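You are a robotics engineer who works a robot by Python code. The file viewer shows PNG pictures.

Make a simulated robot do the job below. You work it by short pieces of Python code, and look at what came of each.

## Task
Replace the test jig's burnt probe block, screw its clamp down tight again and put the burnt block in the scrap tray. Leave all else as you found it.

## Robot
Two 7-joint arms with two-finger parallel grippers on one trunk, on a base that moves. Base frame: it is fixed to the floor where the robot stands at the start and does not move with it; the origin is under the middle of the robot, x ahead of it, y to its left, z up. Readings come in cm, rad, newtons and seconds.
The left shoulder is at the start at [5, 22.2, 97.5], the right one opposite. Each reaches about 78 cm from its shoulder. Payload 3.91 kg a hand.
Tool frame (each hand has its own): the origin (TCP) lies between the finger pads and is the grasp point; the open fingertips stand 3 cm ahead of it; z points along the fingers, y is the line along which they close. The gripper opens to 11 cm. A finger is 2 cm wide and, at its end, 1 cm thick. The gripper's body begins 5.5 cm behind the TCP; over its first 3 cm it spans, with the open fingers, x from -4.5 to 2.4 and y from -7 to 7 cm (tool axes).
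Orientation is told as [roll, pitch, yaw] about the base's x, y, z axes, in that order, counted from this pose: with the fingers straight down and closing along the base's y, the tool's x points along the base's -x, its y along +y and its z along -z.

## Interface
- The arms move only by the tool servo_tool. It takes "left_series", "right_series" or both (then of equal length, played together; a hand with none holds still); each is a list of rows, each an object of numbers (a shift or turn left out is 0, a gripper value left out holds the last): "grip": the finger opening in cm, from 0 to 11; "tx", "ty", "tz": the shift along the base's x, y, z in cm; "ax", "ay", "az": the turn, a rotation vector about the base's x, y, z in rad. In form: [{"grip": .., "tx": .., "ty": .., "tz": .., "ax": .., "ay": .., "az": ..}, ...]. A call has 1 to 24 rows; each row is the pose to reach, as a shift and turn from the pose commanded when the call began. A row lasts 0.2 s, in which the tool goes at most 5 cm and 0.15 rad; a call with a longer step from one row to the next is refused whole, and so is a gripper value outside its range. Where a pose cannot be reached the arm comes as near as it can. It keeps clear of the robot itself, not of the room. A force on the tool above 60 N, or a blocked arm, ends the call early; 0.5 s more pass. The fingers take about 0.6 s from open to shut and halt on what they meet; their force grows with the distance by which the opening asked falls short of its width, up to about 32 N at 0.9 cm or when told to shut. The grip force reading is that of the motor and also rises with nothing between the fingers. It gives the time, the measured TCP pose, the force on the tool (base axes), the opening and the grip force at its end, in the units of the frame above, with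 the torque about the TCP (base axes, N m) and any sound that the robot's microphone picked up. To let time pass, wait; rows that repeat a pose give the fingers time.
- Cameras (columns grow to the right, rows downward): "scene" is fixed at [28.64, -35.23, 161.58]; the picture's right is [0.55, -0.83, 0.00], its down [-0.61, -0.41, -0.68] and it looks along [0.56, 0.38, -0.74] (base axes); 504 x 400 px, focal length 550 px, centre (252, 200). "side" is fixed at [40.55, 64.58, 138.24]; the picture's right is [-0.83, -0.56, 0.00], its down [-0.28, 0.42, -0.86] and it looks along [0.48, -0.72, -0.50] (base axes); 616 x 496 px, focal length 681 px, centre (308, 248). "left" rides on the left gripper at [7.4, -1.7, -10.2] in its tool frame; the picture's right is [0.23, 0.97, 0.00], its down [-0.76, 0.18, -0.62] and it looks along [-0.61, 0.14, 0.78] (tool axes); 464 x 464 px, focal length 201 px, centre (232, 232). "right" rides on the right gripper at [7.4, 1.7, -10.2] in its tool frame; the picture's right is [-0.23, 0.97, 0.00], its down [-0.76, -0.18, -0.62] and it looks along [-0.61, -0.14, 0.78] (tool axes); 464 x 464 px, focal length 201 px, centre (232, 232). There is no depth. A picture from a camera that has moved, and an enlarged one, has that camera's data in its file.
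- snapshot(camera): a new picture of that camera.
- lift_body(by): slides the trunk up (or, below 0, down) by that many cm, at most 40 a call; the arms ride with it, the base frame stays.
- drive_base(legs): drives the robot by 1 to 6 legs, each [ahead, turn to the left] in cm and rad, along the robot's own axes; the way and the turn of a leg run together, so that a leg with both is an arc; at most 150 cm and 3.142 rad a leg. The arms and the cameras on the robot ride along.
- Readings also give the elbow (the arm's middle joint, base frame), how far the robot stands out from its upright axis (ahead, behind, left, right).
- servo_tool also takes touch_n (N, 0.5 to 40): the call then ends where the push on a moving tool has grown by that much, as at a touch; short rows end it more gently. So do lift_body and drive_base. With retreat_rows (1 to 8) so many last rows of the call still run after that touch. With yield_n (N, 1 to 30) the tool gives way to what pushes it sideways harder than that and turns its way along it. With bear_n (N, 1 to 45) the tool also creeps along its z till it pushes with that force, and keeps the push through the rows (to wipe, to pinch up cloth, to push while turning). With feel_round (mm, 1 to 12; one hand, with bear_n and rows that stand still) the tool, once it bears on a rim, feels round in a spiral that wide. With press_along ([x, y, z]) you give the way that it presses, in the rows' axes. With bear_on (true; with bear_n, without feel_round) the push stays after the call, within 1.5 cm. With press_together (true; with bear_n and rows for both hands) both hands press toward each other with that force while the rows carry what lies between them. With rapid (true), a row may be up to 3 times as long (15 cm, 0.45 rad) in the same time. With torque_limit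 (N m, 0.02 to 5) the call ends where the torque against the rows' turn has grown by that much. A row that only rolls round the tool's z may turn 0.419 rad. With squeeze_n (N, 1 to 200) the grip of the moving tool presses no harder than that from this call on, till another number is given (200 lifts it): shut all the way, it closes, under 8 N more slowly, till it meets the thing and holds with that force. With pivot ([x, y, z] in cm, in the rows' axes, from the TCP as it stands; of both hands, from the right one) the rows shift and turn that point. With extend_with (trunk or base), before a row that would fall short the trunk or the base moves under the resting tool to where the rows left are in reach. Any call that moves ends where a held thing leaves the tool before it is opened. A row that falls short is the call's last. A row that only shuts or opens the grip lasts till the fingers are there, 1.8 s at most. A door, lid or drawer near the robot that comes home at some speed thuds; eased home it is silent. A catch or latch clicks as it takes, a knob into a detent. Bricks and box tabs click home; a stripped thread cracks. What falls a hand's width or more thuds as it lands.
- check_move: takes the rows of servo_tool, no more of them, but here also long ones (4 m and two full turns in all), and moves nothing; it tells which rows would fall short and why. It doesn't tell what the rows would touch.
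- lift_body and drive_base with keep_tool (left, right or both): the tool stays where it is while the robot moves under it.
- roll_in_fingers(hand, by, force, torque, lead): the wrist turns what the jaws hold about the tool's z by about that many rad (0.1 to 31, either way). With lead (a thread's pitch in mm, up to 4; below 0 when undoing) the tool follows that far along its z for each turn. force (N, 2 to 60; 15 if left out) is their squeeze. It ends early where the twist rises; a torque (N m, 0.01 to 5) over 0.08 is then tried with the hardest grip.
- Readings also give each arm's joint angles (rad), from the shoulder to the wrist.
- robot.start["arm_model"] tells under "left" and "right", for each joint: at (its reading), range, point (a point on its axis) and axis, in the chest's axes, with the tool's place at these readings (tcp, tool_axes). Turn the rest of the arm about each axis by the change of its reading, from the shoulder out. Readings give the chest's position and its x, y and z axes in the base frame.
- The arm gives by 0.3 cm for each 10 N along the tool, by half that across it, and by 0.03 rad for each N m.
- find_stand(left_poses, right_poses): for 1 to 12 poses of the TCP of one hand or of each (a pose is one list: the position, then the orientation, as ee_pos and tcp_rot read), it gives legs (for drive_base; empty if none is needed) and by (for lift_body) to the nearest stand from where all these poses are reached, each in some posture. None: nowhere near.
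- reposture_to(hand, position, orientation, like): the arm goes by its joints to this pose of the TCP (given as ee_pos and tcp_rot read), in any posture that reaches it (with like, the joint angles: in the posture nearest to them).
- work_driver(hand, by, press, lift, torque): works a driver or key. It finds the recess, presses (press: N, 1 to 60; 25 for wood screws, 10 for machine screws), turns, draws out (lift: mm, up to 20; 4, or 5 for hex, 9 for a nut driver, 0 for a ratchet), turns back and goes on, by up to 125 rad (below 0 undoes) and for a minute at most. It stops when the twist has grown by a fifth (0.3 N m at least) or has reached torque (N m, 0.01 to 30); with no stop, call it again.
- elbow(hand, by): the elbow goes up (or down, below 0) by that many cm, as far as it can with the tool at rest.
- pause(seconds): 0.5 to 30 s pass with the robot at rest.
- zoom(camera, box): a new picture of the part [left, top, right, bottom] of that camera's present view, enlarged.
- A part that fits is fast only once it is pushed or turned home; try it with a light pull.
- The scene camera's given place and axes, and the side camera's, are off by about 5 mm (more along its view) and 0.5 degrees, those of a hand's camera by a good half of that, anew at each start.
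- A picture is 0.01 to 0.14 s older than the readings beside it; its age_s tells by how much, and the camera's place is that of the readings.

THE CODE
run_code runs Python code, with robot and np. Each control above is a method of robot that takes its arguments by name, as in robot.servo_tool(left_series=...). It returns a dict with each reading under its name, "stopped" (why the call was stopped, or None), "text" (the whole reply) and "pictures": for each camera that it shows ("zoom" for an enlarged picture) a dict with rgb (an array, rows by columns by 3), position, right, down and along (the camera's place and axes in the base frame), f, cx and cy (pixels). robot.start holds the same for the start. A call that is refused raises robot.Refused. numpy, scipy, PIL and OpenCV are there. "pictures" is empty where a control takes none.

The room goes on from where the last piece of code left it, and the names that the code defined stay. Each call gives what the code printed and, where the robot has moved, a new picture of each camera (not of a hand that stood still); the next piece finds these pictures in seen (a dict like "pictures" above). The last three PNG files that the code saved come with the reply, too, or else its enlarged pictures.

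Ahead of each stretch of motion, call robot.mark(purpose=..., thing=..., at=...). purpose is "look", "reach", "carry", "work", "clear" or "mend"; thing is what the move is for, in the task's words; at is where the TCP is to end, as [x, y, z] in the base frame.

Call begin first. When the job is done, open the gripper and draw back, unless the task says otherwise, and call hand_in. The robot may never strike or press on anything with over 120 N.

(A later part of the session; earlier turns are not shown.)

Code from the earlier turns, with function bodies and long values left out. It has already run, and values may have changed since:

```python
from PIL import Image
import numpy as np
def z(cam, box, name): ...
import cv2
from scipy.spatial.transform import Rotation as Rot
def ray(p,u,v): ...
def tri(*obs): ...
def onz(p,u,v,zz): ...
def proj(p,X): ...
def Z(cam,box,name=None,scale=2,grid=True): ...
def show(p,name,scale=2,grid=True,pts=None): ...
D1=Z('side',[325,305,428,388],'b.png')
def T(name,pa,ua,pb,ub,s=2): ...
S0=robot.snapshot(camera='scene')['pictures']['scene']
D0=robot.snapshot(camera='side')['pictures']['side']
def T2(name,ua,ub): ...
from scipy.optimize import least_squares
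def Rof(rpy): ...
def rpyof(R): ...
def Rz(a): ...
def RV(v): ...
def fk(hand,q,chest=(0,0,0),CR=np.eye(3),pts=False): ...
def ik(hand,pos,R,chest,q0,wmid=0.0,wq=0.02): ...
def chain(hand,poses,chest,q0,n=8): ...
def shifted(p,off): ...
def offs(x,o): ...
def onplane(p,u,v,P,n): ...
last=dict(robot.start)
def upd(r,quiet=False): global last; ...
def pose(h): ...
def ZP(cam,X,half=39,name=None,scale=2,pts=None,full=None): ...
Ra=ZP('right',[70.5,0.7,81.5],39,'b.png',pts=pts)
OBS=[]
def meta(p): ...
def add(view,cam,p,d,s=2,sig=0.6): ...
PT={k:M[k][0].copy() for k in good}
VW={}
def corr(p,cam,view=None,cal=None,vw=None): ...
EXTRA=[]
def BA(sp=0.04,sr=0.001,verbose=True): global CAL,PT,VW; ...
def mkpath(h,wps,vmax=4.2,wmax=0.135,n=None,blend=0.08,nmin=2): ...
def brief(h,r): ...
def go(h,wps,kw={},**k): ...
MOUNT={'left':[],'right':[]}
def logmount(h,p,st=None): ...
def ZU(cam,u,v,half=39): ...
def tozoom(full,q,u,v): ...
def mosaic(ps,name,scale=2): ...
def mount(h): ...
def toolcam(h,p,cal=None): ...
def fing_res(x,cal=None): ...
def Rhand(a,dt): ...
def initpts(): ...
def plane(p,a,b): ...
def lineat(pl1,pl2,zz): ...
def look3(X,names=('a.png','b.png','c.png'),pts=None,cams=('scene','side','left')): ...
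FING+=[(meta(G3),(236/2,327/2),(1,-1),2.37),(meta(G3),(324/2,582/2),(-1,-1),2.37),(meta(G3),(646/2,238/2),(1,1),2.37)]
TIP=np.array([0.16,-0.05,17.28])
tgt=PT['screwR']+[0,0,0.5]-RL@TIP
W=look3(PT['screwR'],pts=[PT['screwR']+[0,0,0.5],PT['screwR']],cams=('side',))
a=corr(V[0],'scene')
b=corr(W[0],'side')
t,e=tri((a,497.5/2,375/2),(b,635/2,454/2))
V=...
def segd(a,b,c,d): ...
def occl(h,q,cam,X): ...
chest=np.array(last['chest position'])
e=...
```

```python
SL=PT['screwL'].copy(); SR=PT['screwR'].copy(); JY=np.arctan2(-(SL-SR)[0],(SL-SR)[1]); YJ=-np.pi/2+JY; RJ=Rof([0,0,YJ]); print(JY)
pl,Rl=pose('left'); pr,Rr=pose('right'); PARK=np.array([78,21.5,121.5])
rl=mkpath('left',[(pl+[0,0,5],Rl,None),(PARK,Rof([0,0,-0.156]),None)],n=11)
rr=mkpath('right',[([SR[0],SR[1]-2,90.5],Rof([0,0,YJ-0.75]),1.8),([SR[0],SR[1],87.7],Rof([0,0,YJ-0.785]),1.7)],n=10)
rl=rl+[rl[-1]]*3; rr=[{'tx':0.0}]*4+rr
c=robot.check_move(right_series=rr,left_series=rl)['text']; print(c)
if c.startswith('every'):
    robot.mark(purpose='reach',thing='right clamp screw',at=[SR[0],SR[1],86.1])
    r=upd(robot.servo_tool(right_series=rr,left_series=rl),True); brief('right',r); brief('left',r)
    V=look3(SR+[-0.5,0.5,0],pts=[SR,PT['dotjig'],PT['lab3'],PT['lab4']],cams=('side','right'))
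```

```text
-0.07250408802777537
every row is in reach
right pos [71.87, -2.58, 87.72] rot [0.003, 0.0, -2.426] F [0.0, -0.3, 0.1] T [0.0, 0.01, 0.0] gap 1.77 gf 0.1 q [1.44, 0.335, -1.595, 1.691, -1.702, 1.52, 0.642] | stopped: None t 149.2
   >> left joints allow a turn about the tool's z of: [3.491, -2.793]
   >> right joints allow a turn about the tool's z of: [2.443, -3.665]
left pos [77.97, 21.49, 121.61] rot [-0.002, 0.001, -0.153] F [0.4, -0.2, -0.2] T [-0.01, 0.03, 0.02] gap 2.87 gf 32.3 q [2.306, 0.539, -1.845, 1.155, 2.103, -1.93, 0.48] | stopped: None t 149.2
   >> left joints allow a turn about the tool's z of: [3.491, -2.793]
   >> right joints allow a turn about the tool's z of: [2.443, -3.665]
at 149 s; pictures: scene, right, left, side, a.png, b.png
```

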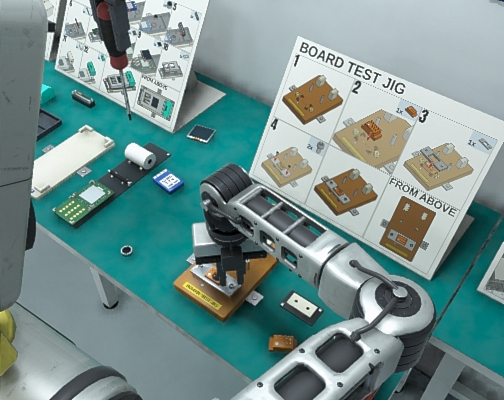

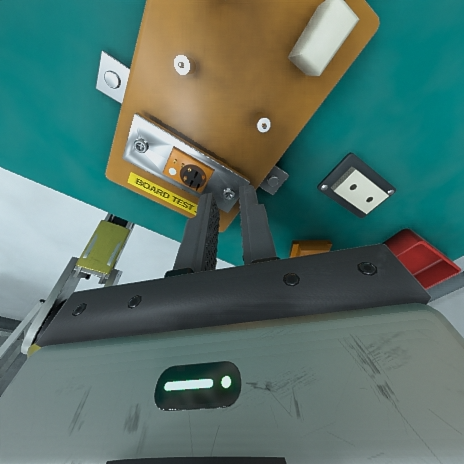

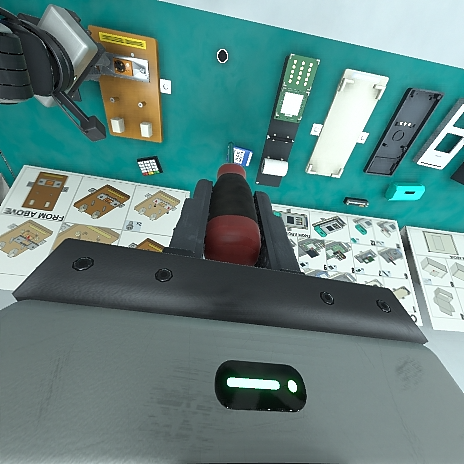

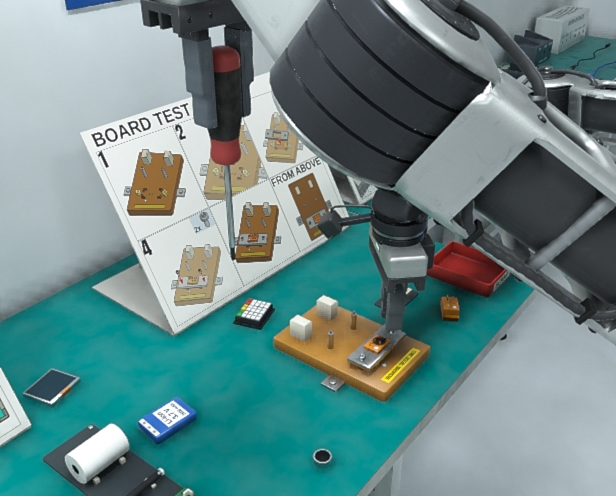

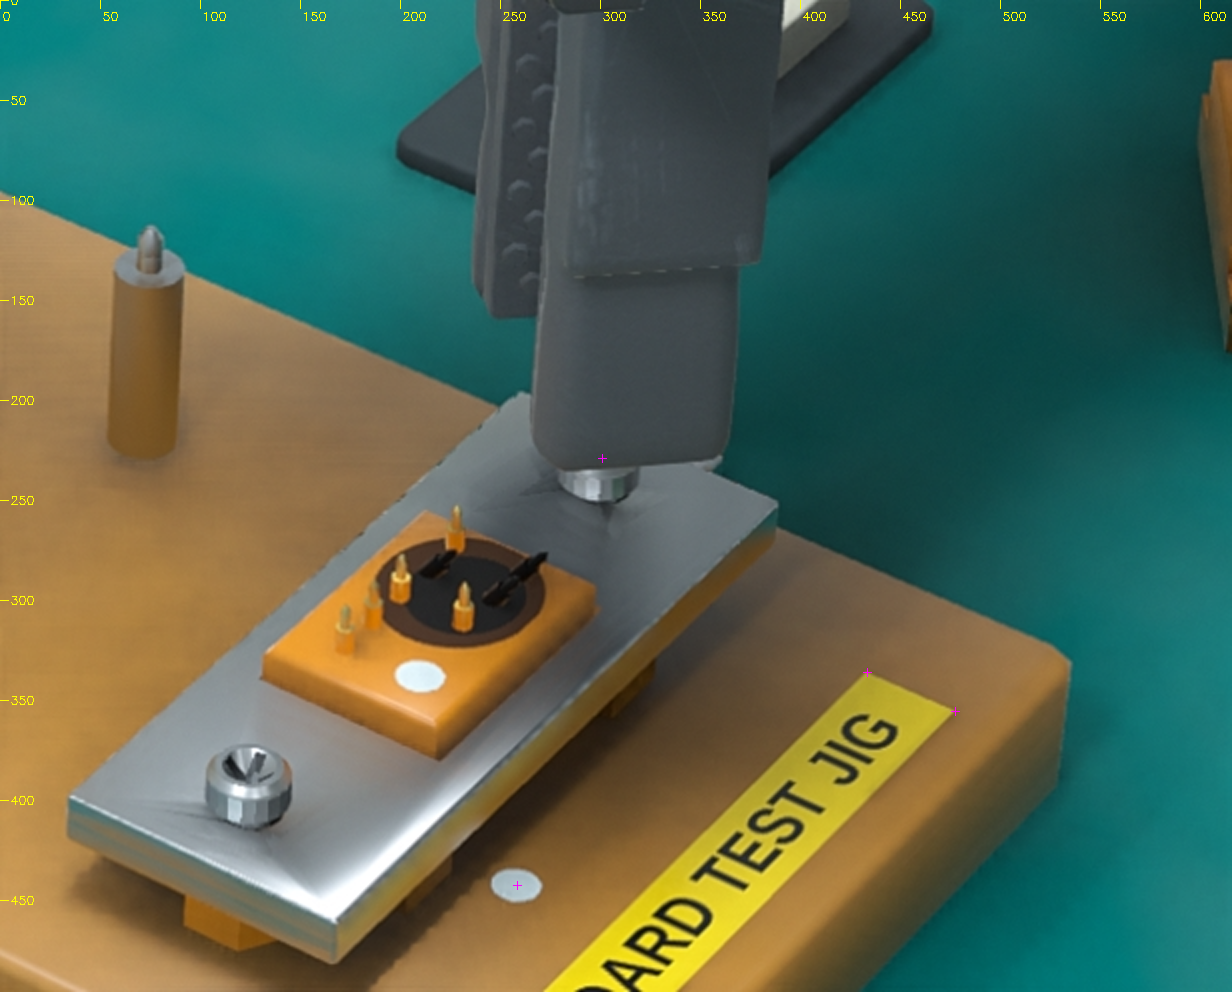

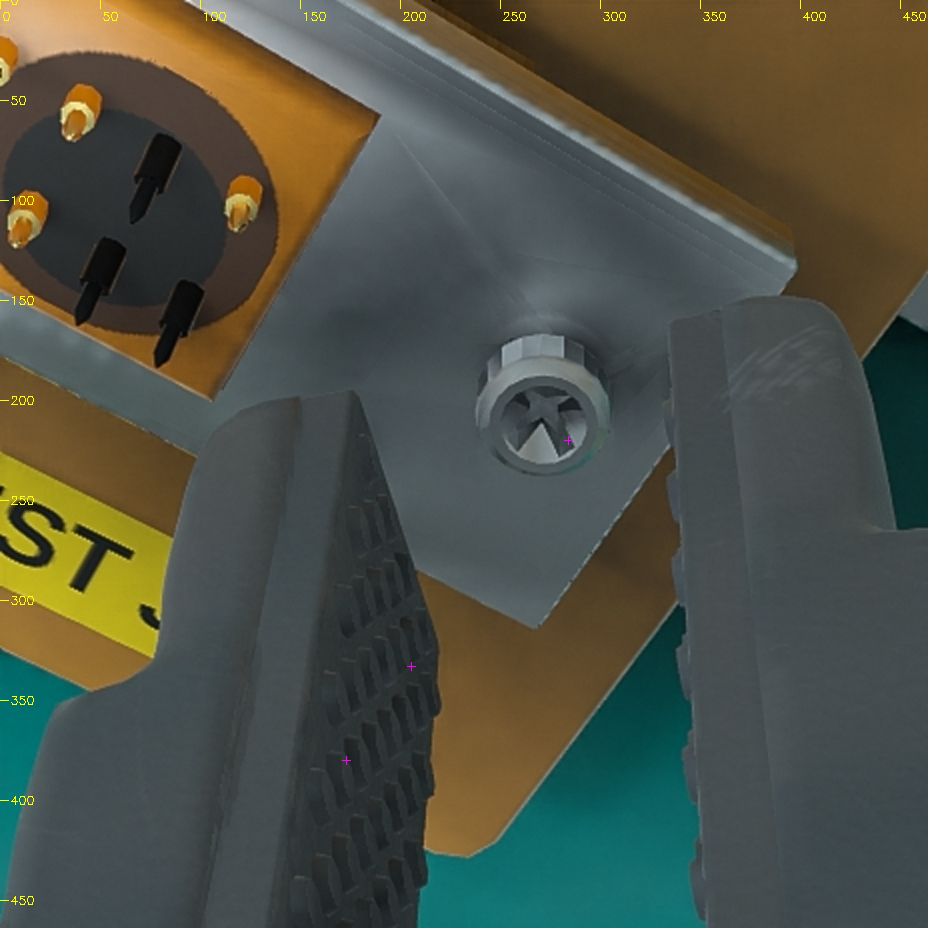

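```python
from scipy import ndimage as ndi
NB={'lab1':('lab2','lab4'),'lab2':('lab1','lab3'),'lab3':('lab2','lab4'),'lab4':('lab1','lab3')}
RAD={'holeL':0.31,'holeR':0.31,'dotjig':0.27,'pinR':0.4,'pinL':0.4,'nb_dot':0.27}
def detect(q,qc,k):
    im=cv2.GaussianBlur(q['rgb'].astype(np.float32),(0,0),0.8); uv=proj(qc,PT[k]); R_,G_,B_=im[...,0],im[...,1],im[...,2]
    if k in RAD:
        ring=np.array([proj(qc,PT[k]+RAD[k]*np.array([np.cos(t),np.sin(t),0])) for t in np.linspace(0,6.283,24,endpoint=False)],np.float32); area=cv2.contourArea(ring)
        if k.startswith('hole'):
            g=im.mean(2); u,v=uv.astype(int); w=np.percentile(g[max(v-45,0):v+45,max(u-45,0):u+45],85); m=g<0.85*w
        else: m=(B_>0.8*R_)&(R_>0.6*G_)
        lab,n=ndi.label(m); best=None
        for i,sl in enumerate(ndi.find_objects(lab)):
            mm=(lab==i+1)if 0.4*area<(sl[0].stop-sl[0].start)*(sl[1].stop-sl[1].start)<3*area else None
            if mm is None: continue
            c=max(cv2.findContours(mm.astype(np.uint8),cv2.RETR_EXTERNAL,cv2.CHAIN_APPROX_NONE)[0],key=len)
            if len(c)<10: continue
            (x,y),(a,b),_=cv2.fitEllipse(c); ea=np.pi*a*b/4
            if not(0.75<np.pi*(a+1)*(b+1)/4/area<1.3) or abs(cv2.contourArea(cv2.convexHull(c))/cv2.contourArea(c)-1)>0.07: continue
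            d=np.hypot(x-uv[0],y-uv[1])
            if d<45 and(best is None or d<best[0]): best=(d,np.array([x+.5,y+.5]))
        return None if best is None else best[1]
    m=(G_>0.85*R_)&(R_>0.85*G_)&(B_<0.72*G_)&(G_>70); m=ndi.binary_fill_holes(ndi.binary_opening(m,iterations=1))
    cs=cv2.findContours(m.astype(np.uint8),cv2.RETR_EXTERNAL,cv2.CHAIN_APPROX_NONE)[0]
    if not cs: return None
    c=max(cs,key=len)[:,0].astype(float)+.5; ds=[proj(qc,PT[k]+(PT[j]-PT[k])*.05)-uv for j in NB[k]]; ds=[d/np.linalg.norm(d) for d in ds]
    e=c[np.argmin(c@(ds[0]+ds[1]))]
    if np.linalg.norm(e-uv)>35: return None
    A=[];b=[]
    for d,o in((ds[0],ds[1]),(ds[1],ds[0])):
        n=np.array([-d[1],d[0]]); n*=-np.sign(n@o); w=c-e; s=(w@d>5)&(w@d<28)&(abs(w@n)<3)
        if s.sum()<14: return None
        A.append(n); b.append(np.mean(c[s]@n)+0.4)
    return np.linalg.solve(A,b)
def localize(h,view,keys=('dotjig','lab1','lab2','lab3','lab4','pinR','pinL','holeL','holeR'),extra=[],img='c.png',store=True):
    full=robot.snapshot(camera=h)['pictures'][h]; fc=corr(full,h); found=[]; tiles=[]
    for k in keys:
        if k not in PT: continue
        u,v=proj(fc,PT[k])
        if not(6<u<458 and 6<v<330) or (PT[k]-fc['position'])@fc['along']<0: continue
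        q=ZU(h,u,v); qc=corr(q,h); d=detect(q,qc,k); c=proj(qc,PT[k]) if d is None else d
        t=cv2.getRectSubPix(np.ascontiguousarray(q['rgb']),(120,120),(float(c[0]-.5),float(c[1]-.5)))
        if d is not None: found.append((q,k,d)); cv2.drawMarker(t,(60,60),(255,0,255),cv2.MARKER_CROSS,9,1)
        cv2.putText(t,k,(2,12),0,0.4,(255,0,0),1); tiles.append(t)
    found+=extra
    if img and tiles: Image.fromarray(np.concatenate(tiles,1)).save(img)
    def res(x): return np.r_[np.concatenate([proj(corr(q,h,'v',vw={'v':x}),PT[k])-d for q,k,d in found]),x[:3]/0.08,x[3:]/0.002]
    s=least_squares(res,np.zeros(6),loss='soft_l1',f_scale=1.5,x_scale=[.1]*3+[.002]*3); VW[view]=s.x
    rr=s.fun[:-6].reshape(-1,2); print(view,'corr',s.x[:3],s.x[3:]*1000,{k:r.round(1).tolist() for (q,k,d),r in zip(found,rr)})
    if store:
        OBS[:]=[o for o in OBS if o[0]!=view]
        for (q,k,d),r in zip(found,rr):
            if np.abs(r).max()<4: OBS.append((view,h,meta(q),k,d[0],d[1],0.8))
        t,C=None,None; pos=np.array(last[h+'_ee_pos']); R=Rof(last[h+'_tcp_rot']); MOUNT[h].append((R.T@(np.array(full['position'])-pos),R.T@np.c_[full['right'],full['down'],full['along']]))
    return truepose(h,full,view)
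def truepose(h,p,view):
    c=corr(p,h,view); t=toolcam(h,p)
    R=np.c_[c['right'],c['down'],c['along']]@np.c_[t['right'],t['down'],t['along']].T; R=Rot.from_matrix(R).as_matrix()
    return c['position']-R@t['position'],R
add('D','side',D1,dict(pinL=(70,336)),sig=1.0); add('R1','right',Ra,dict(pinL=(613.5,842)),sig=0.8); initpts()
tp,tR=localize('right','R6'); print(tp,rpyof(tR),pose('right')[0])
print('screw seen',onz(corr(V[1],'right','R6'),544/2,425/2,SR[2]+0.14),SR)
FING+=[(meta(V[1]),(356/2,390/2),(1,-1),1.77),(meta(V[1]),(440/2,646/2),(-1,-1),1.77),(meta(V[1]),(667/2,322/2),(1,1),1.77)]
BA(sp=0.08,sr=0.002)
tp,tR=truepose('right',V[1],'R6'); print(tp,rpyof(tR)); print('screw seen',onz(corr(V[1],'right','R6'),544/2,425/2,PT['screwR'][2]+0.14))
s=least_squares(lambda x:np.r_[fing_res(x),x[4]/0.1],[0,0,0,1,0]); print('finger offs',s.x); FO=s.x
```

```text
R6 corr [-0.059 -0.235  0.066] [ 0.518 -0.646 -0.798] {'lab1': [-0.4, -0.4], 'lab2': [-0.8, -0.6], 'pinR': [0.5, 1.0], 'pinL': [0.1, 0.5], 'holeL': [0.4, -0.4], 'holeR': [0.1, -0.4]}
[71.846 -2.712 87.641] [ 0.002 -0.    -2.427] [71.87 -2.58 87.72]
screw seen [71.733 -2.718 83.525] [71.724 -2.711 83.385]
rms 0.382842196712069 outliers []
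scene [-0.043 -0.7    0.225] [ 6.653  3.994 -0.253] sd [0.174 0.189 0.166] [1.863 1.75  1.551]
side [-0.016 -0.229 -0.199] [0.865 3.509 1.208] sd [0.168 0.17  0.193] [1.588 1.611 1.594]
left [-0.077  0.132  0.41 ] [-3.387  7.874  0.526] sd [0.101 0.104 0.1  ] [2.707 2.447 2.028]
right [0.225 0.088 0.016] [-0.263  2.052  1.415] sd [0.072 0.076 0.082] [1.861 1.486 1.582]
L1 [-0.001  0.02  -0.027] [1.417 0.1   0.121]
L2 [0.005 0.046 0.04 ] [ 1.72  -0.562  0.526]
L3 [-0.002  0.005 -0.03 ] [-0.043  0.06  -0.397]
L4 [-0.039  0.004 -0.027] [-0.009  0.947  0.294]
L5 [ 0.034 -0.025  0.058] [-0.368 -0.514 -0.275]
L6 [ 0.069 -0.004 -0.018] [-0.229 -1.336  0.506]
R1 [-0.021  0.007  0.026] [ 0.269 -0.427  0.219]
R2 [-0.008  0.081 -0.107] [ 0.059  0.486 -0.027]
R3 [-0.018 -0.06   0.008] [-0.122 -0.481 -0.149]
R4 [-0.009 -0.019 -0.003] [-0.383 -0.292  0.195]
R5 [0.005 0.032 0.008] [0.728 0.076 0.174]
R6 [-0.026 -0.11   0.037] [-0.517 -0.327 -0.542]
screwL [72.277  4.29  83.321] [0.061 0.066 0.097]
screwR [71.77  -2.68  83.332] [0.06  0.061 0.097]
holeL [ 76.593 -12.817  81.052] [0.061 0.058 0.098]
holeR [ 76.427 -15.211  81.05 ] [0.061 0.059 0.098]
dotjig [70.032  2.352 81.574] [0.061 0.064 0.095]
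nb_dot [ 67.549 -14.482  81.766] [0.061 0.06  0.1  ]
nb_bNL [ 66.438 -13.724  80.042] [0.065 0.065 0.105]
d_hole [ 90.542 -12.188  83.105] [0.072 0.063 0.099]
d_tip [ 87.325 -30.922  80.548] [0.088 0.089 0.124]
[71.877 -2.6   87.618] [ 0.002 -0.001 -2.427]
screw seen [71.779 -2.686 83.472]
finger offs [-0.015  0.057  0.041  0.969  0.082]
at 149 s; pictures: c.png
```

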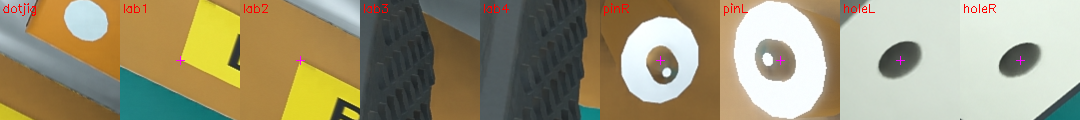

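```python
EXTRA[:]=[lambda g,c,v: fing_res(np.array([0,0,0,0.97,0.085]),c)/7.0]
def refit():
    global FO,SL,SR,HL,HR,ZC
    BA(sp=0.07,sr=0.0015,verbose=False)
    FO=least_squares(lambda x:np.r_[fing_res(x),x[4]/0.1],[0,0,0,1,0]).x
    SL,SR,HL,HR=[PT[k].copy() for k in('screwL','screwR','holeL','holeR')]; ZC=np.mean([PT[k][2] for k in('cl_NL','cl_NR','cl_FL','cl_FR')])
    print('FO',FO,'SL',SL,'SR',SR,'HL',HL,'HR',HR,'clamp top %.3f jig top %.3f bench %.3f block top %.3f'%(ZC,PT['dotjig'][2],PT['nb_bNL'][2],PT['dotblock'][2]))
_tp=truepose
def truepose(h,p,view):
    t,R=_tp(h,p,view); return (t+R@FO[:3] if h=='right' else t),R
refit()
def setpose(h,tp,tR): last[h+'_ee_pos']=list(tp); last[h+'_tcp_rot']=list(rpyof(tR))
tp,tR=truepose('right',V[1],'R6'); print(tp-SR); setpose('right',tp,tR)
tgt=np.array([SR[0],SR[1],ZC+0.17+3])
r=go('right',[(tgt,Rof([0,0,YJ-0.785]),None)],n=3)
tp,tR=localize('right','R7'); print('off',tp-tgt,rpyof(tR))
V=look3(SR+[-0.5,0.5,0],pts=[SR],cams=('side','right'))
```

```text
FO [-0.008  0.007  0.015  0.968  0.083] SL [72.247  4.284 83.354] SR [71.74  -2.683 83.364] HL [ 76.56  -12.814  81.087] HR [ 76.394 -15.206  81.085] clamp top 82.911 jig top 81.607 bench 80.076 block top 83.374
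[0.13  0.027 4.238]
right pos [71.77, -2.69, 86.36] rot [-0.001, 0.005, -2.424] F [-0.7, 0.8, 6.6] T [0.1, 0.07, 0.03] gap 1.77 gf 0.0 q [1.419, 0.339, -1.609, 1.691, -1.726, 1.497, 0.641] | stopped: None t 150.1
   >> right joints allow a turn about the tool's z of: [2.443, -3.665]
R7 corr [ 0.08  -0.158 -0.11 ] [0.626 0.421 1.811] {'lab1': [0.1, 0.4], 'lab2': [-0.2, 0.2], 'pinR': [0.0, -0.4], 'pinL': [0.3, 0.0], 'holeL': [-0.2, -0.1], 'holeR': [-0.1, -0.1]}
off [ 0.016 -0.025  0.298] [ 0.001  0.004 -2.424]
at 150 s; pictures: scene, right, side, c.png, a.png, b.png
```

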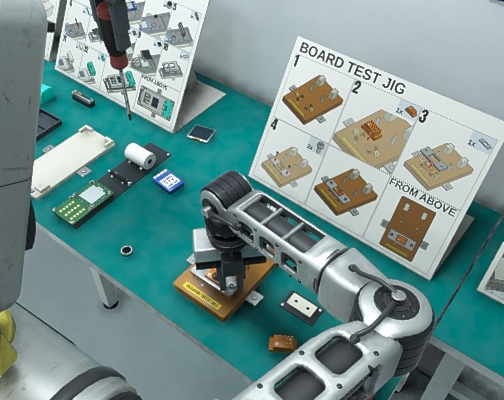

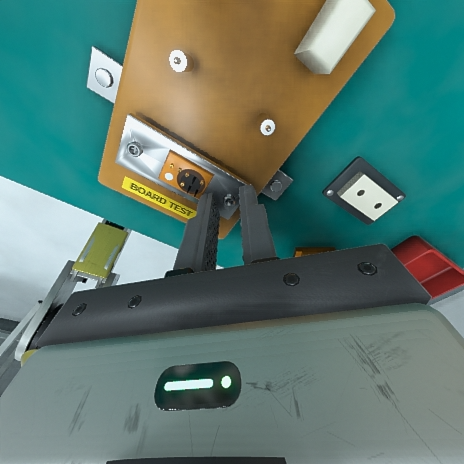

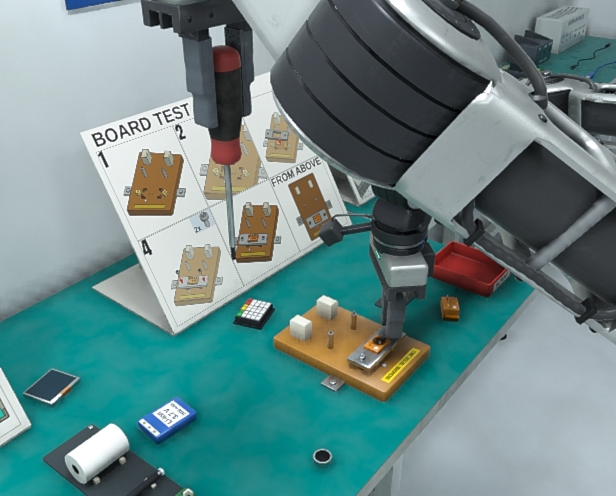

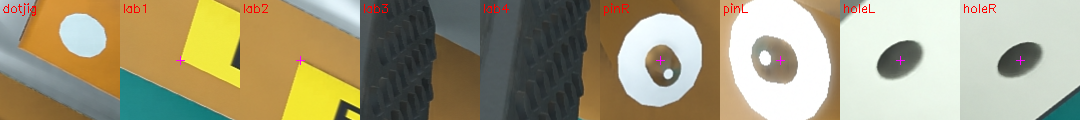

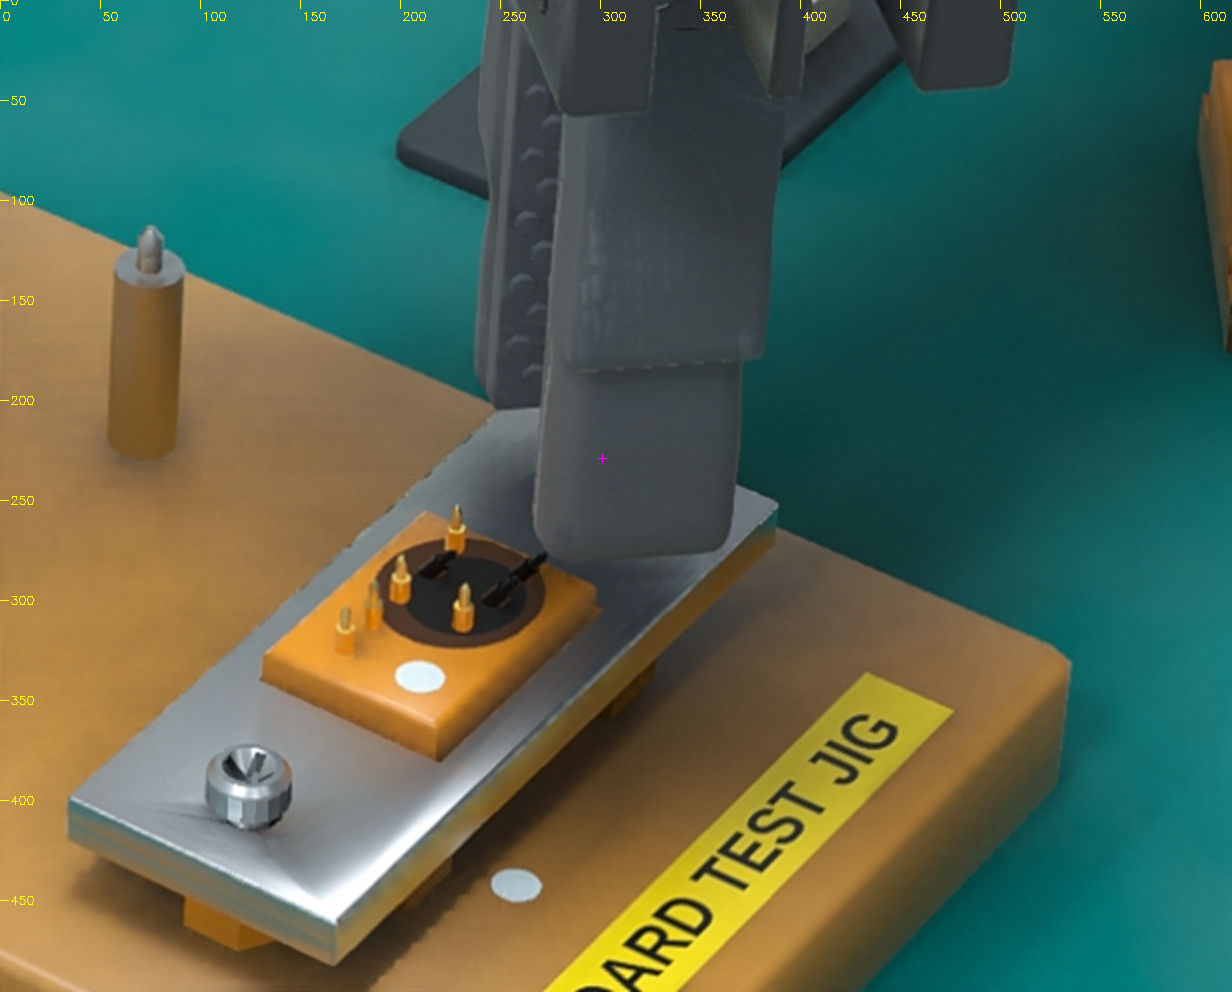

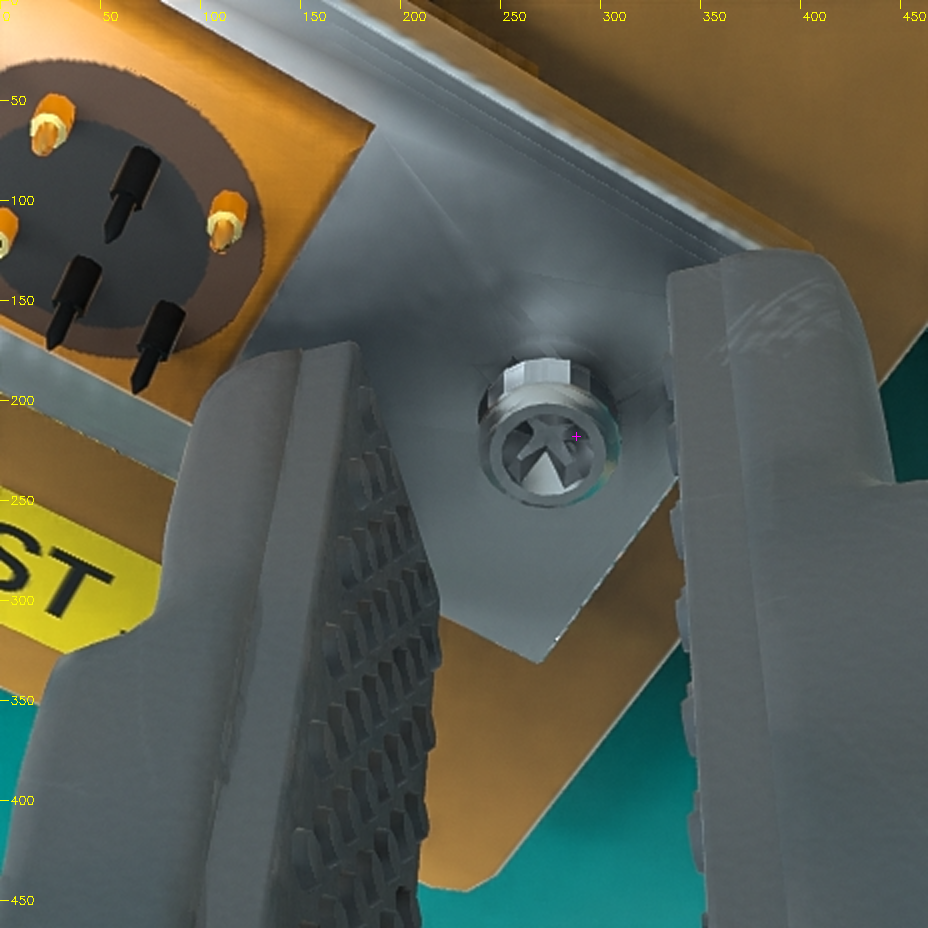

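```python
tc=toolcam('right',V[1]); print(tc['position'])
for uv in[(893,480),(868,340),(720,262),(667,272)]: print(uv,onplane(tc,uv[0]/2,uv[1]/2,np.array([0.8,0,0]),np.array([1.,0,0])))
for uv in[(157,610),(185,450)]: print(uv,onplane(tc,uv[0]/2,uv[1]/2,np.array([0.9,0,0]),np.array([1.,0,0])))
vc=corr(V[1],'right','R7'); ey=(SL-SR)/np.linalg.norm(SL-SR); ex=np.cross(ey,[0,0,1])
for uv in[(355,150),(240,357)]:
    P=onz(vc,uv[0]/2,uv[1]/2,83.37); print('block edge',(P-SR)@ex,(P-SR)@ey)
for uv in[(478,435),(622,435)]: 
    P=onz(vc,uv[0]/2,uv[1]/2,83.38); print('head',tR.T@(P-tp))
o,d=ray(vc,548/2,455/2); t=((SR-o)[:2]@d[:2])/(d[:2]@d[:2]); print('head top',o+d*t)
```

```text
[  7.294   1.87  -10.123]
(893, 480) [0.8   2.013 0.469]
(868, 340) [0.8   2.031 1.984]
(720, 262) [0.8   1.253 3.338]
(667, 272) [0.8   0.923 3.356]
(157, 610) [ 0.9   -1.913  0.477]
(185, 450) [ 0.9   -1.985  2.187]
block edge 1.0560525270377328 1.9523343432341336
block edge -0.4783929736840434 1.909323345026498
head [ 0.162 -0.436  2.999]
head [-0.044  0.44   2.999]
head top [71.743 -2.688 83.5  ]
at 150 s; pictures: none, as the robot has not moved
```

```python
def S(rows,quiet=True,**kw):
    r=upd(robot.servo_tool(right_series=rows,**kw),True)
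    if not quiet or r['stopped'] or 'sound' in r['text']: brief('right',r)
    return r
def short(tag,r): print(tag,'p',r['right_ee_pos'],'yaw %.2f'%(r['right_tcp_rot'][2]-YJ),'F',r['right_wrist_force'],'T',r['right_torque'],'gap',r['right_finger_gap'],'gf',r['right_finger_force'],'t',r['clock'])
robot.mark(purpose='mend',thing='right clamp screw',at=[SR[0],SR[1],86.1])
r=S([{'tz':0.45},{'tz':0.45,'az':0.13,'grip':1.3},{'tz':0.45,'az':0.265},{'tz':0.02,'az':0.265}]); short('set',r)
ST=3.1
def turn(sg,pull=0.0,**kw):
    r=S([{'grip':0}],squeeze_n=15); short(' shut',r)
    rows=[{'az':sg*ST*k/8} for k in range(1,9)]
    if pull: rows.append({'az':sg*ST,'tz':pull})
    r=S(rows,**kw); short(' turned',r); return r
if abs(r['right_wrist_force'][2])<2:
    robot.mark(purpose='work',thing='right clamp screw',at=[SR[0],SR[1],86.45])
    r=turn(1); brief('right',r)
    tp,tR=localize('right','R8'); print('off',tp-SR,rpyof(tR))
    V=look3(SR,pts=[SR],cams=('side','right'))
```

```text
set p [71.64, -2.82, 86.14] yaw -0.52 F [1.4, -0.2, -0.1] T [0.01, 0.02, -0.01] gap 1.28 gf 0.1 t 151.2
 shut p [71.66, -2.83, 86.14] yaw -0.52 F [-0.3, 0.2, 0.8] T [-0.03, 0.02, 0.01] gap 0.81 gf 16.3 t 152.0
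 turned p [71.77, -2.6, 86.27] yaw 2.59 F [2.9, 1.7, 4.1] T [0.02, -0.08, -0.02] gap 0.8 gf 16.3 t 154.1
right pos [71.77, -2.6, 86.27] rot [-0.003, -0.004, 0.944] F [2.9, 1.7, 4.1] T [0.02, -0.08, -0.02] gap 0.8 gf 16.3 q [1.499, 0.328, -1.709, 1.688, -1.663, 1.417, -2.716] | stopped: None t 154.1
   >> right joints allow a turn about the tool's z of: [5.76, -0.175]
R8 corr [-0.035 -0.074 -0.078] [-0.981  0.7   -3.17 ] {'dotjig': [0.1, 0.4], 'lab2': [-0.3, -0.6], 'lab3': [0.3, 0.1], 'lab4': [-0.3, 0.2], 'holeL': [0.1, 0.1], 'holeR': [-0.0, -0.5]}
off [0.051 0.098 2.898] [-0.004 -0.002  0.941]
at 154 s; pictures: scene, right, side, c.png, a.png, b.png
```

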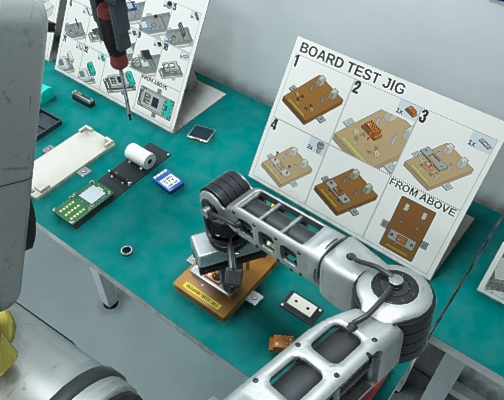

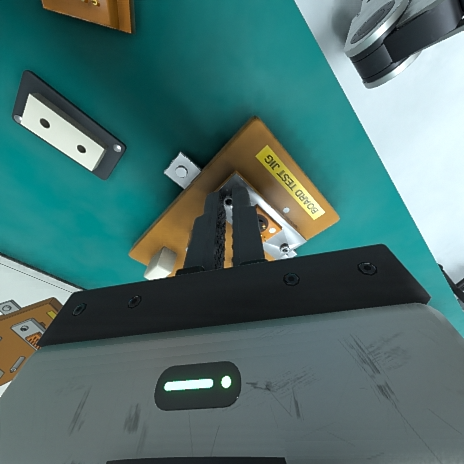

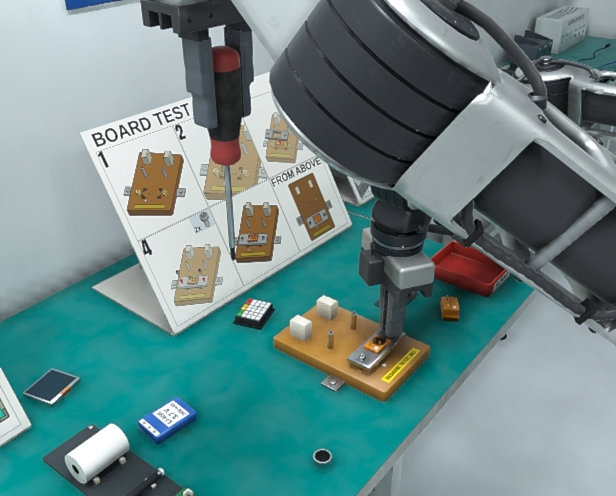

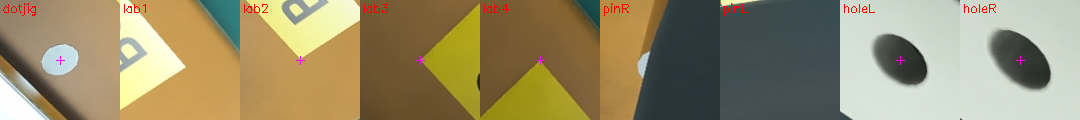

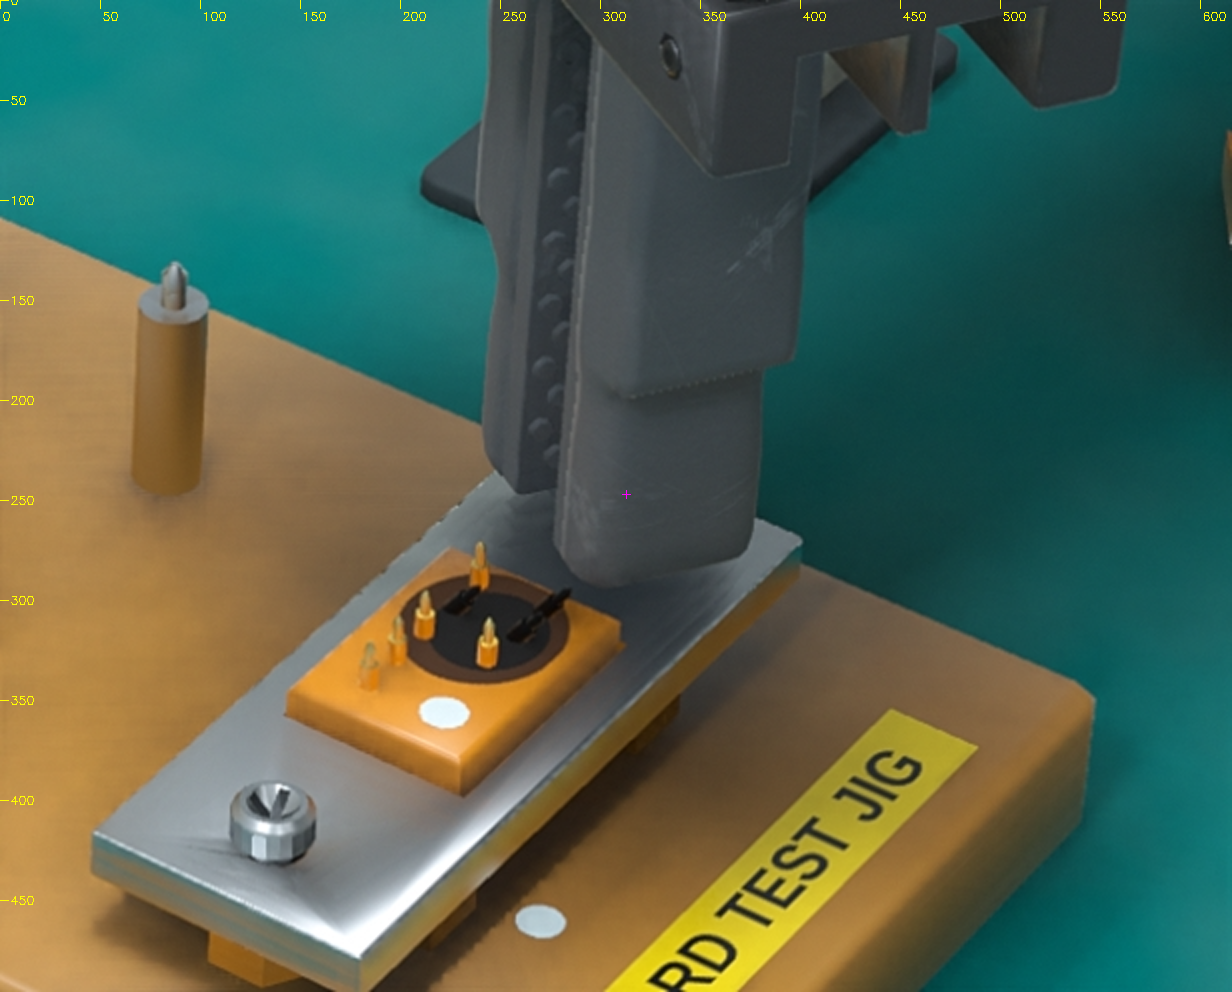

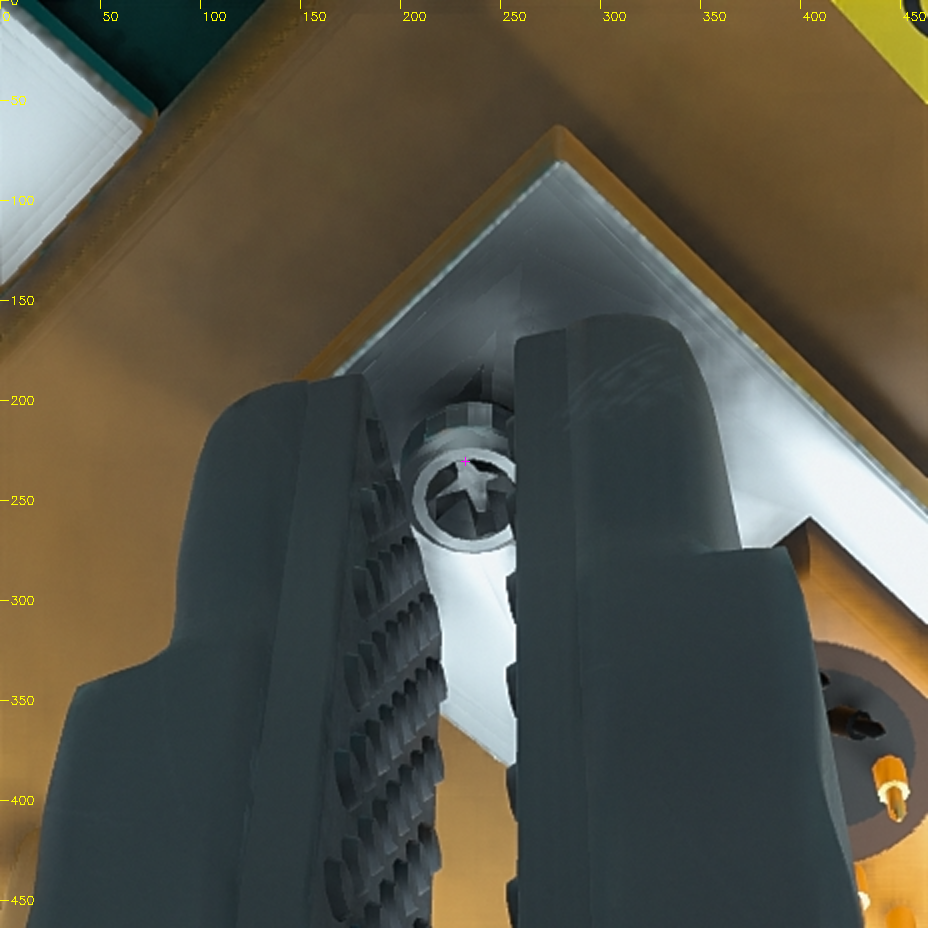

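```python
def headz(q,view,uv,axis):
    o,d=ray(corr(q,'right',view),uv[0]/2,uv[1]/2); t=((axis-o)[:2]@d[:2])/(d[:2]@d[:2]); return o+d*t
print('head top',headz(V[1],'R8',(470,500),SR))
def back(sg,dz=0.04,lift=0.35,dxy=(0,0)):
    rows=[{'grip':1.3}]
    if lift: rows.append({'tz':lift})
    rows+=[{'tz':lift,'az':-sg*ST*k/8} for k in range(1,9)]
    rows.append({'tx':dxy[0],'ty':dxy[1],'tz':dz,'az':-sg*ST})
    r=S(rows); short('back',r); return r
r=back(1); tp,tR=localize('right','R9',img=None); print('off',tp-SR)
r=turn(1); tp,tR=localize('right','R10',img=None); print('off',tp-SR)
V=look3(SR,pts=[SR],cams=('right',))
```

```text
head top [71.755 -2.701 83.605]
back p [71.55, -2.72, 86.05] yaw -0.52 F [0.0, -0.4, -0.6] T [0.01, 0.01, 0.01] gap 1.29 gf 0.1 t 157.1
R9 corr [ 0.013 -0.048 -0.06 ] [-0.045 -0.346  4.535] {'lab1': [0.1, -0.0], 'lab2': [-0.1, 0.1], 'pinR': [0.1, -0.2], 'pinL': [-0.1, 0.3], 'holeL': [0.0, -0.1], 'holeR': [0.2, -0.2]}
off [-0.078 -0.027  2.742]
 shut p [71.56, -2.77, 86.02] yaw -0.52 F [1.8, -1.9, 0.2] T [-0.05, -0.07, -0.02] gap 0.8 gf 14.7 t 157.9
 turned p [71.85, -2.55, 86.13] yaw 2.59 F [3.2, 1.0, -0.2] T [0.06, -0.08, -0.02] gap 0.8 gf 14.0 t 160.1
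R10 corr [-0.168 -0.091 -0.137] [-2.197  1.65  -4.467] {'dotjig': [0.2, 0.1], 'lab2': [-0.2, -1.0], 'lab3': [0.2, 0.3], 'lab4': [-0.2, 0.6], 'holeL': [0.2, -0.0], 'holeR': [-0.2, -0.6]}
off [0.007 0.055 2.77 ]
at 160 s; pictures: scene, side, a.png
```

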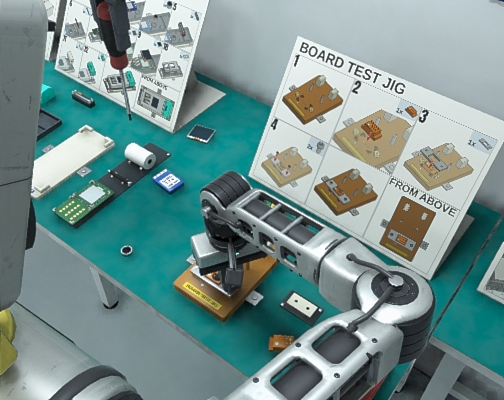

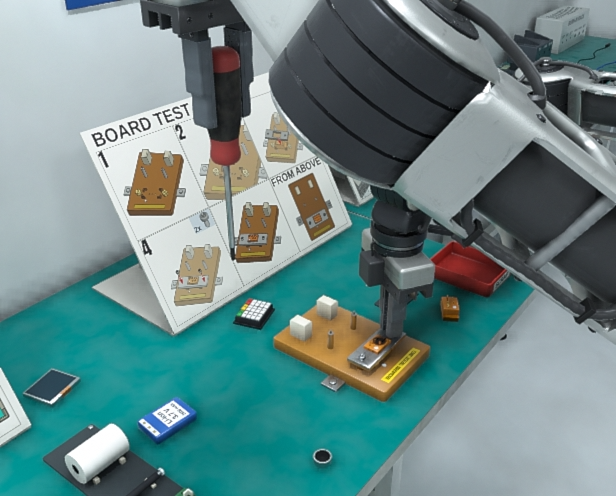

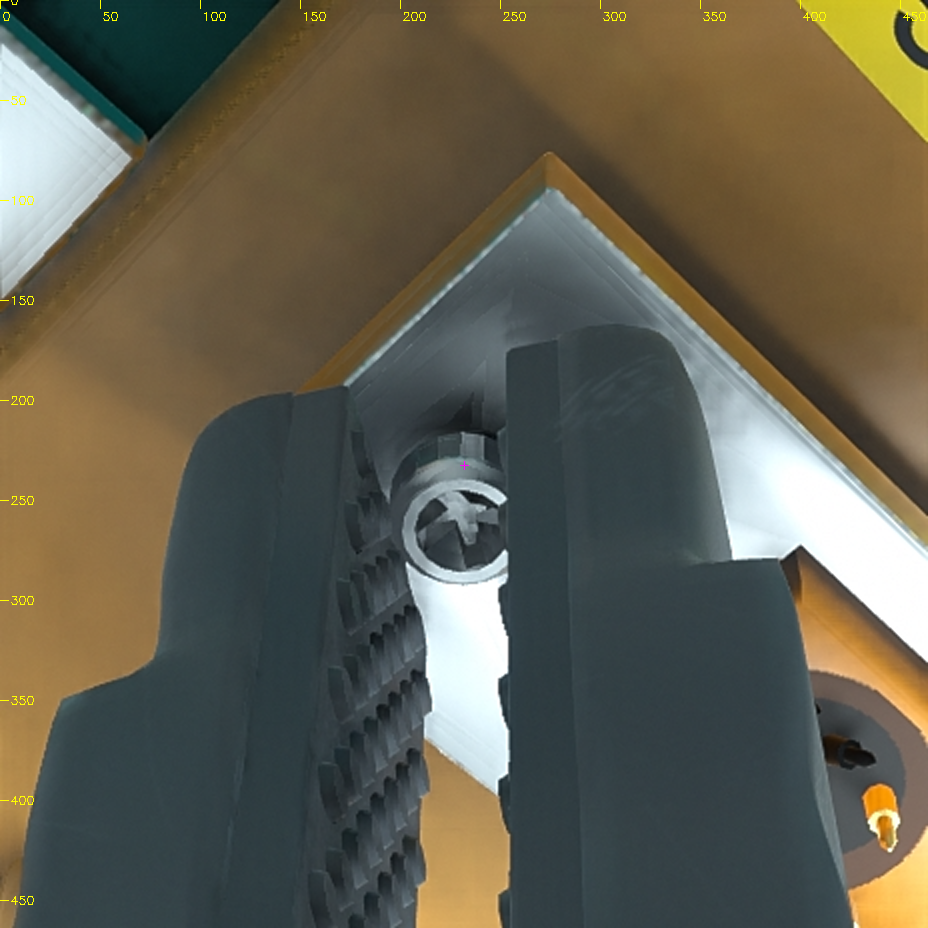

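```python
print('head top',headz(V[0],'R10',(462,531),SR))
PULL=0.15; pulled=0
for i in range(4):
    r=back(1,dz=0.05-pulled,lift=0.35-pulled,dxy=(0.07,0.0) if i==0 else (0,0))
    if r['stopped'] or abs(r['right_wrist_force'][2])>3: break
    r=turn(1,pull=PULL); pulled=PULL
    if r['stopped'] or r['right_wrist_force'][2]>-1.5: break
tp,tR=localize('right','R11',img=None); print('off',tp-SR)
V=look3(SR,pts=[SR],cams=('right',))
```

```text
head top [71.745 -2.688 83.622]
back p [71.67, -2.57, 86.13] yaw -0.52 F [0.5, -0.7, 0.2] T [0.0, 0.0, 0.04] gap 1.33 gf 0.0 t 163.0
 shut p [71.71, -2.59, 86.11] yaw -0.52 F [-0.5, 0.0, -0.1] T [-0.01, 0.02, 0.01] gap 0.81 gf 21.1 t 163.5
 turned p [71.76, -2.72, 86.29] yaw 2.59 F [2.7, 2.7, -3.8] T [0.08, -0.03, -0.01] gap 0.8 gf 21.2 t 165.6
back p [71.74, -2.68, 86.43] yaw -0.52 F [0.2, 0.8, -0.1] T [-0.01, -0.01, 0.01] gap 1.34 gf 0.0 t 168.6
 shut p [71.73, -2.69, 86.33] yaw -0.52 F [0.6, -0.1, 0.0] T [0.01, 0.0, 0.0] gap 0.78 gf 20.9 t 169.4
 turned p [71.82, -2.5, 86.28] yaw 2.59 F [4.6, 0.2, -1.1] T [0.02, -0.11, -0.02] gap 0.78 gf 20.2 t 171.6
R11 corr [-0.056 -0.132 -0.128] [-0.894  0.858 -1.657] {'dotjig': [0.2, 0.7], 'lab2': [-0.3, -0.5], 'lab3': [0.2, -0.3], 'lab4': [-0.3, 0.1], 'holeL': [-0.1, 0.2], 'holeR': [0.1, -0.4]}
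off [0.028 0.047 2.958]
at 172 s; pictures: scene, side, a.png
```

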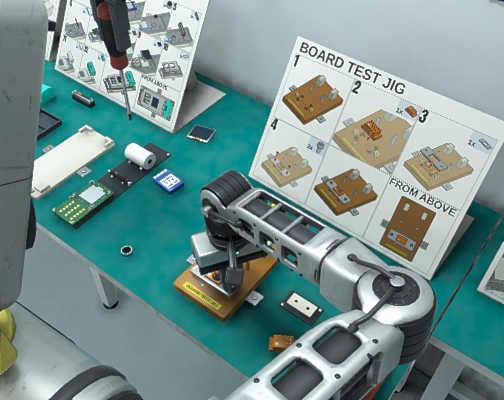

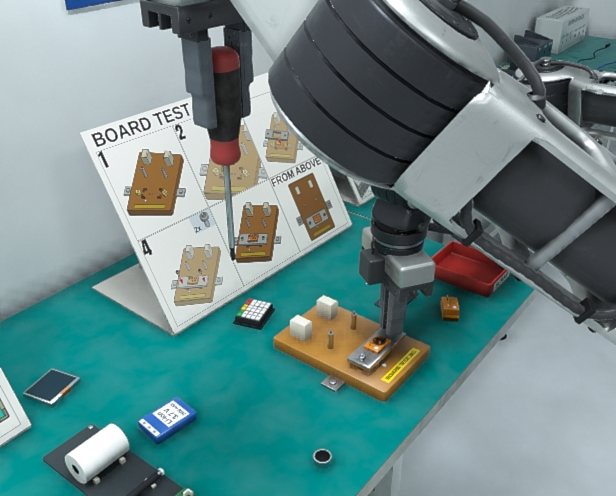

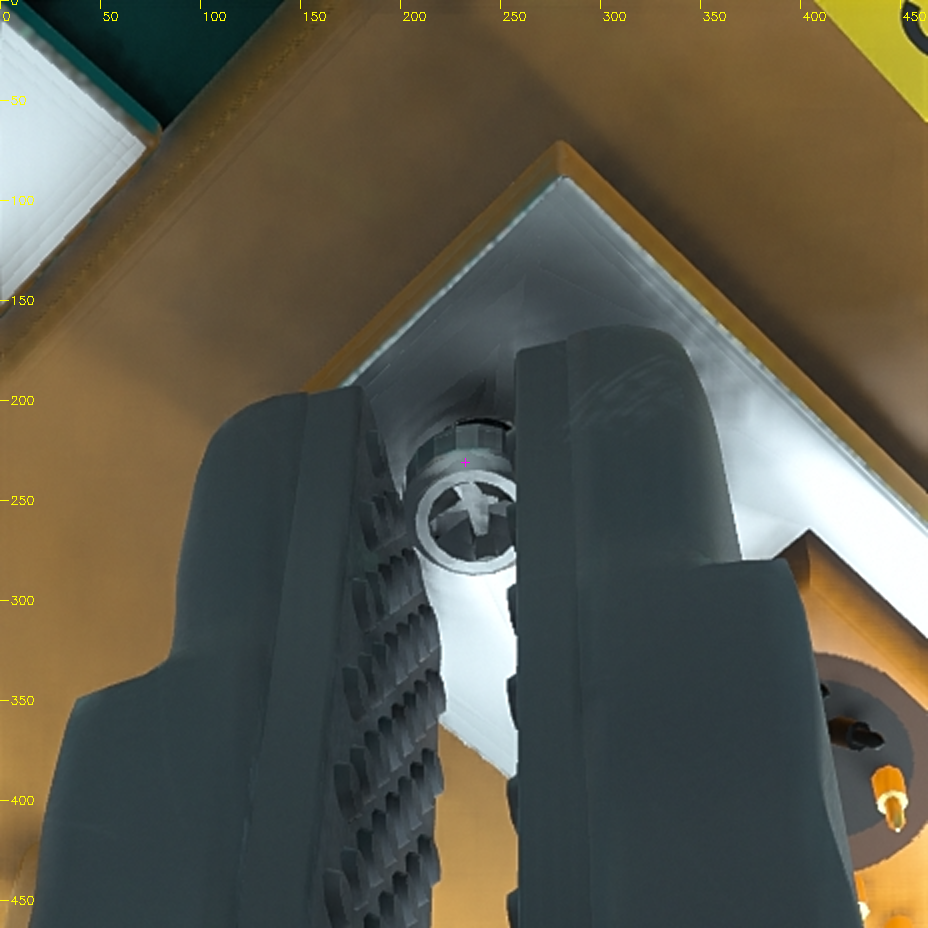

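```python
print('head top',headz(V[0],'R11',(473,521),SR))
PULL=0.25
for i in range(4):
    r=back(1,dz=0.03-pulled,lift=max(0.3-pulled,0))
    if r['stopped'] or abs(r['right_wrist_force'][2])>3: break
    r=turn(1,pull=PULL); pulled=PULL
    if r['stopped'] or r['right_wrist_force'][2]>-1.8: break
tp,tR=localize('right','R12',img=None); print('off',tp-SR)
V=look3(SR,pts=[SR],cams=('right',))
```

```text
head top [71.755 -2.701 83.71 ]
back p [71.79, -2.68, 86.28] yaw -0.52 F [-0.9, 0.6, -0.7] T [-0.03, 0.02, -0.01] gap 1.29 gf 0.0 t 174.7
 shut p [71.81, -2.72, 86.27] yaw -0.52 F [-0.1, 0.3, 0.2] T [0.01, 0.0, 0.01] gap 0.83 gf 15.4 t 175.4
 turned p [71.83, -2.68, 86.31] yaw 2.59 F [2.5, 1.3, -3.9] T [0.05, -0.06, 0.02] gap 0.83 gf 15.0 t 177.5
back p [71.74, -2.7, 86.34] yaw -0.52 F [-0.7, -1.0, -0.1] T [0.0, -0.01, -0.02] gap 1.31 gf 0.0 t 180.7
 shut p [71.73, -2.69, 86.32] yaw -0.52 F [0.5, -0.2, -0.9] T [-0.02, 0.0, -0.02] gap 0.81 gf 21.5 t 181.2
 turned p [71.85, -2.58, 86.63] yaw 2.59 F [-0.2, 0.0, 0.5] T [0.01, 0.03, -0.02] gap 0.81 gf 21.2 t 183.4
R12 corr [-0.101 -0.251 -0.141] [-1.752  0.924  0.254] {'dotjig': [0.2, 0.5], 'lab2': [-0.1, -0.7], 'lab3': [0.2, -0.2], 'lab4': [-0.4, 0.1], 'holeL': [-0.0, 0.2], 'holeR': [0.1, -0.2]}
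off [-0.007  0.048  3.153]
at 183 s; pictures: scene, side, a.png
```

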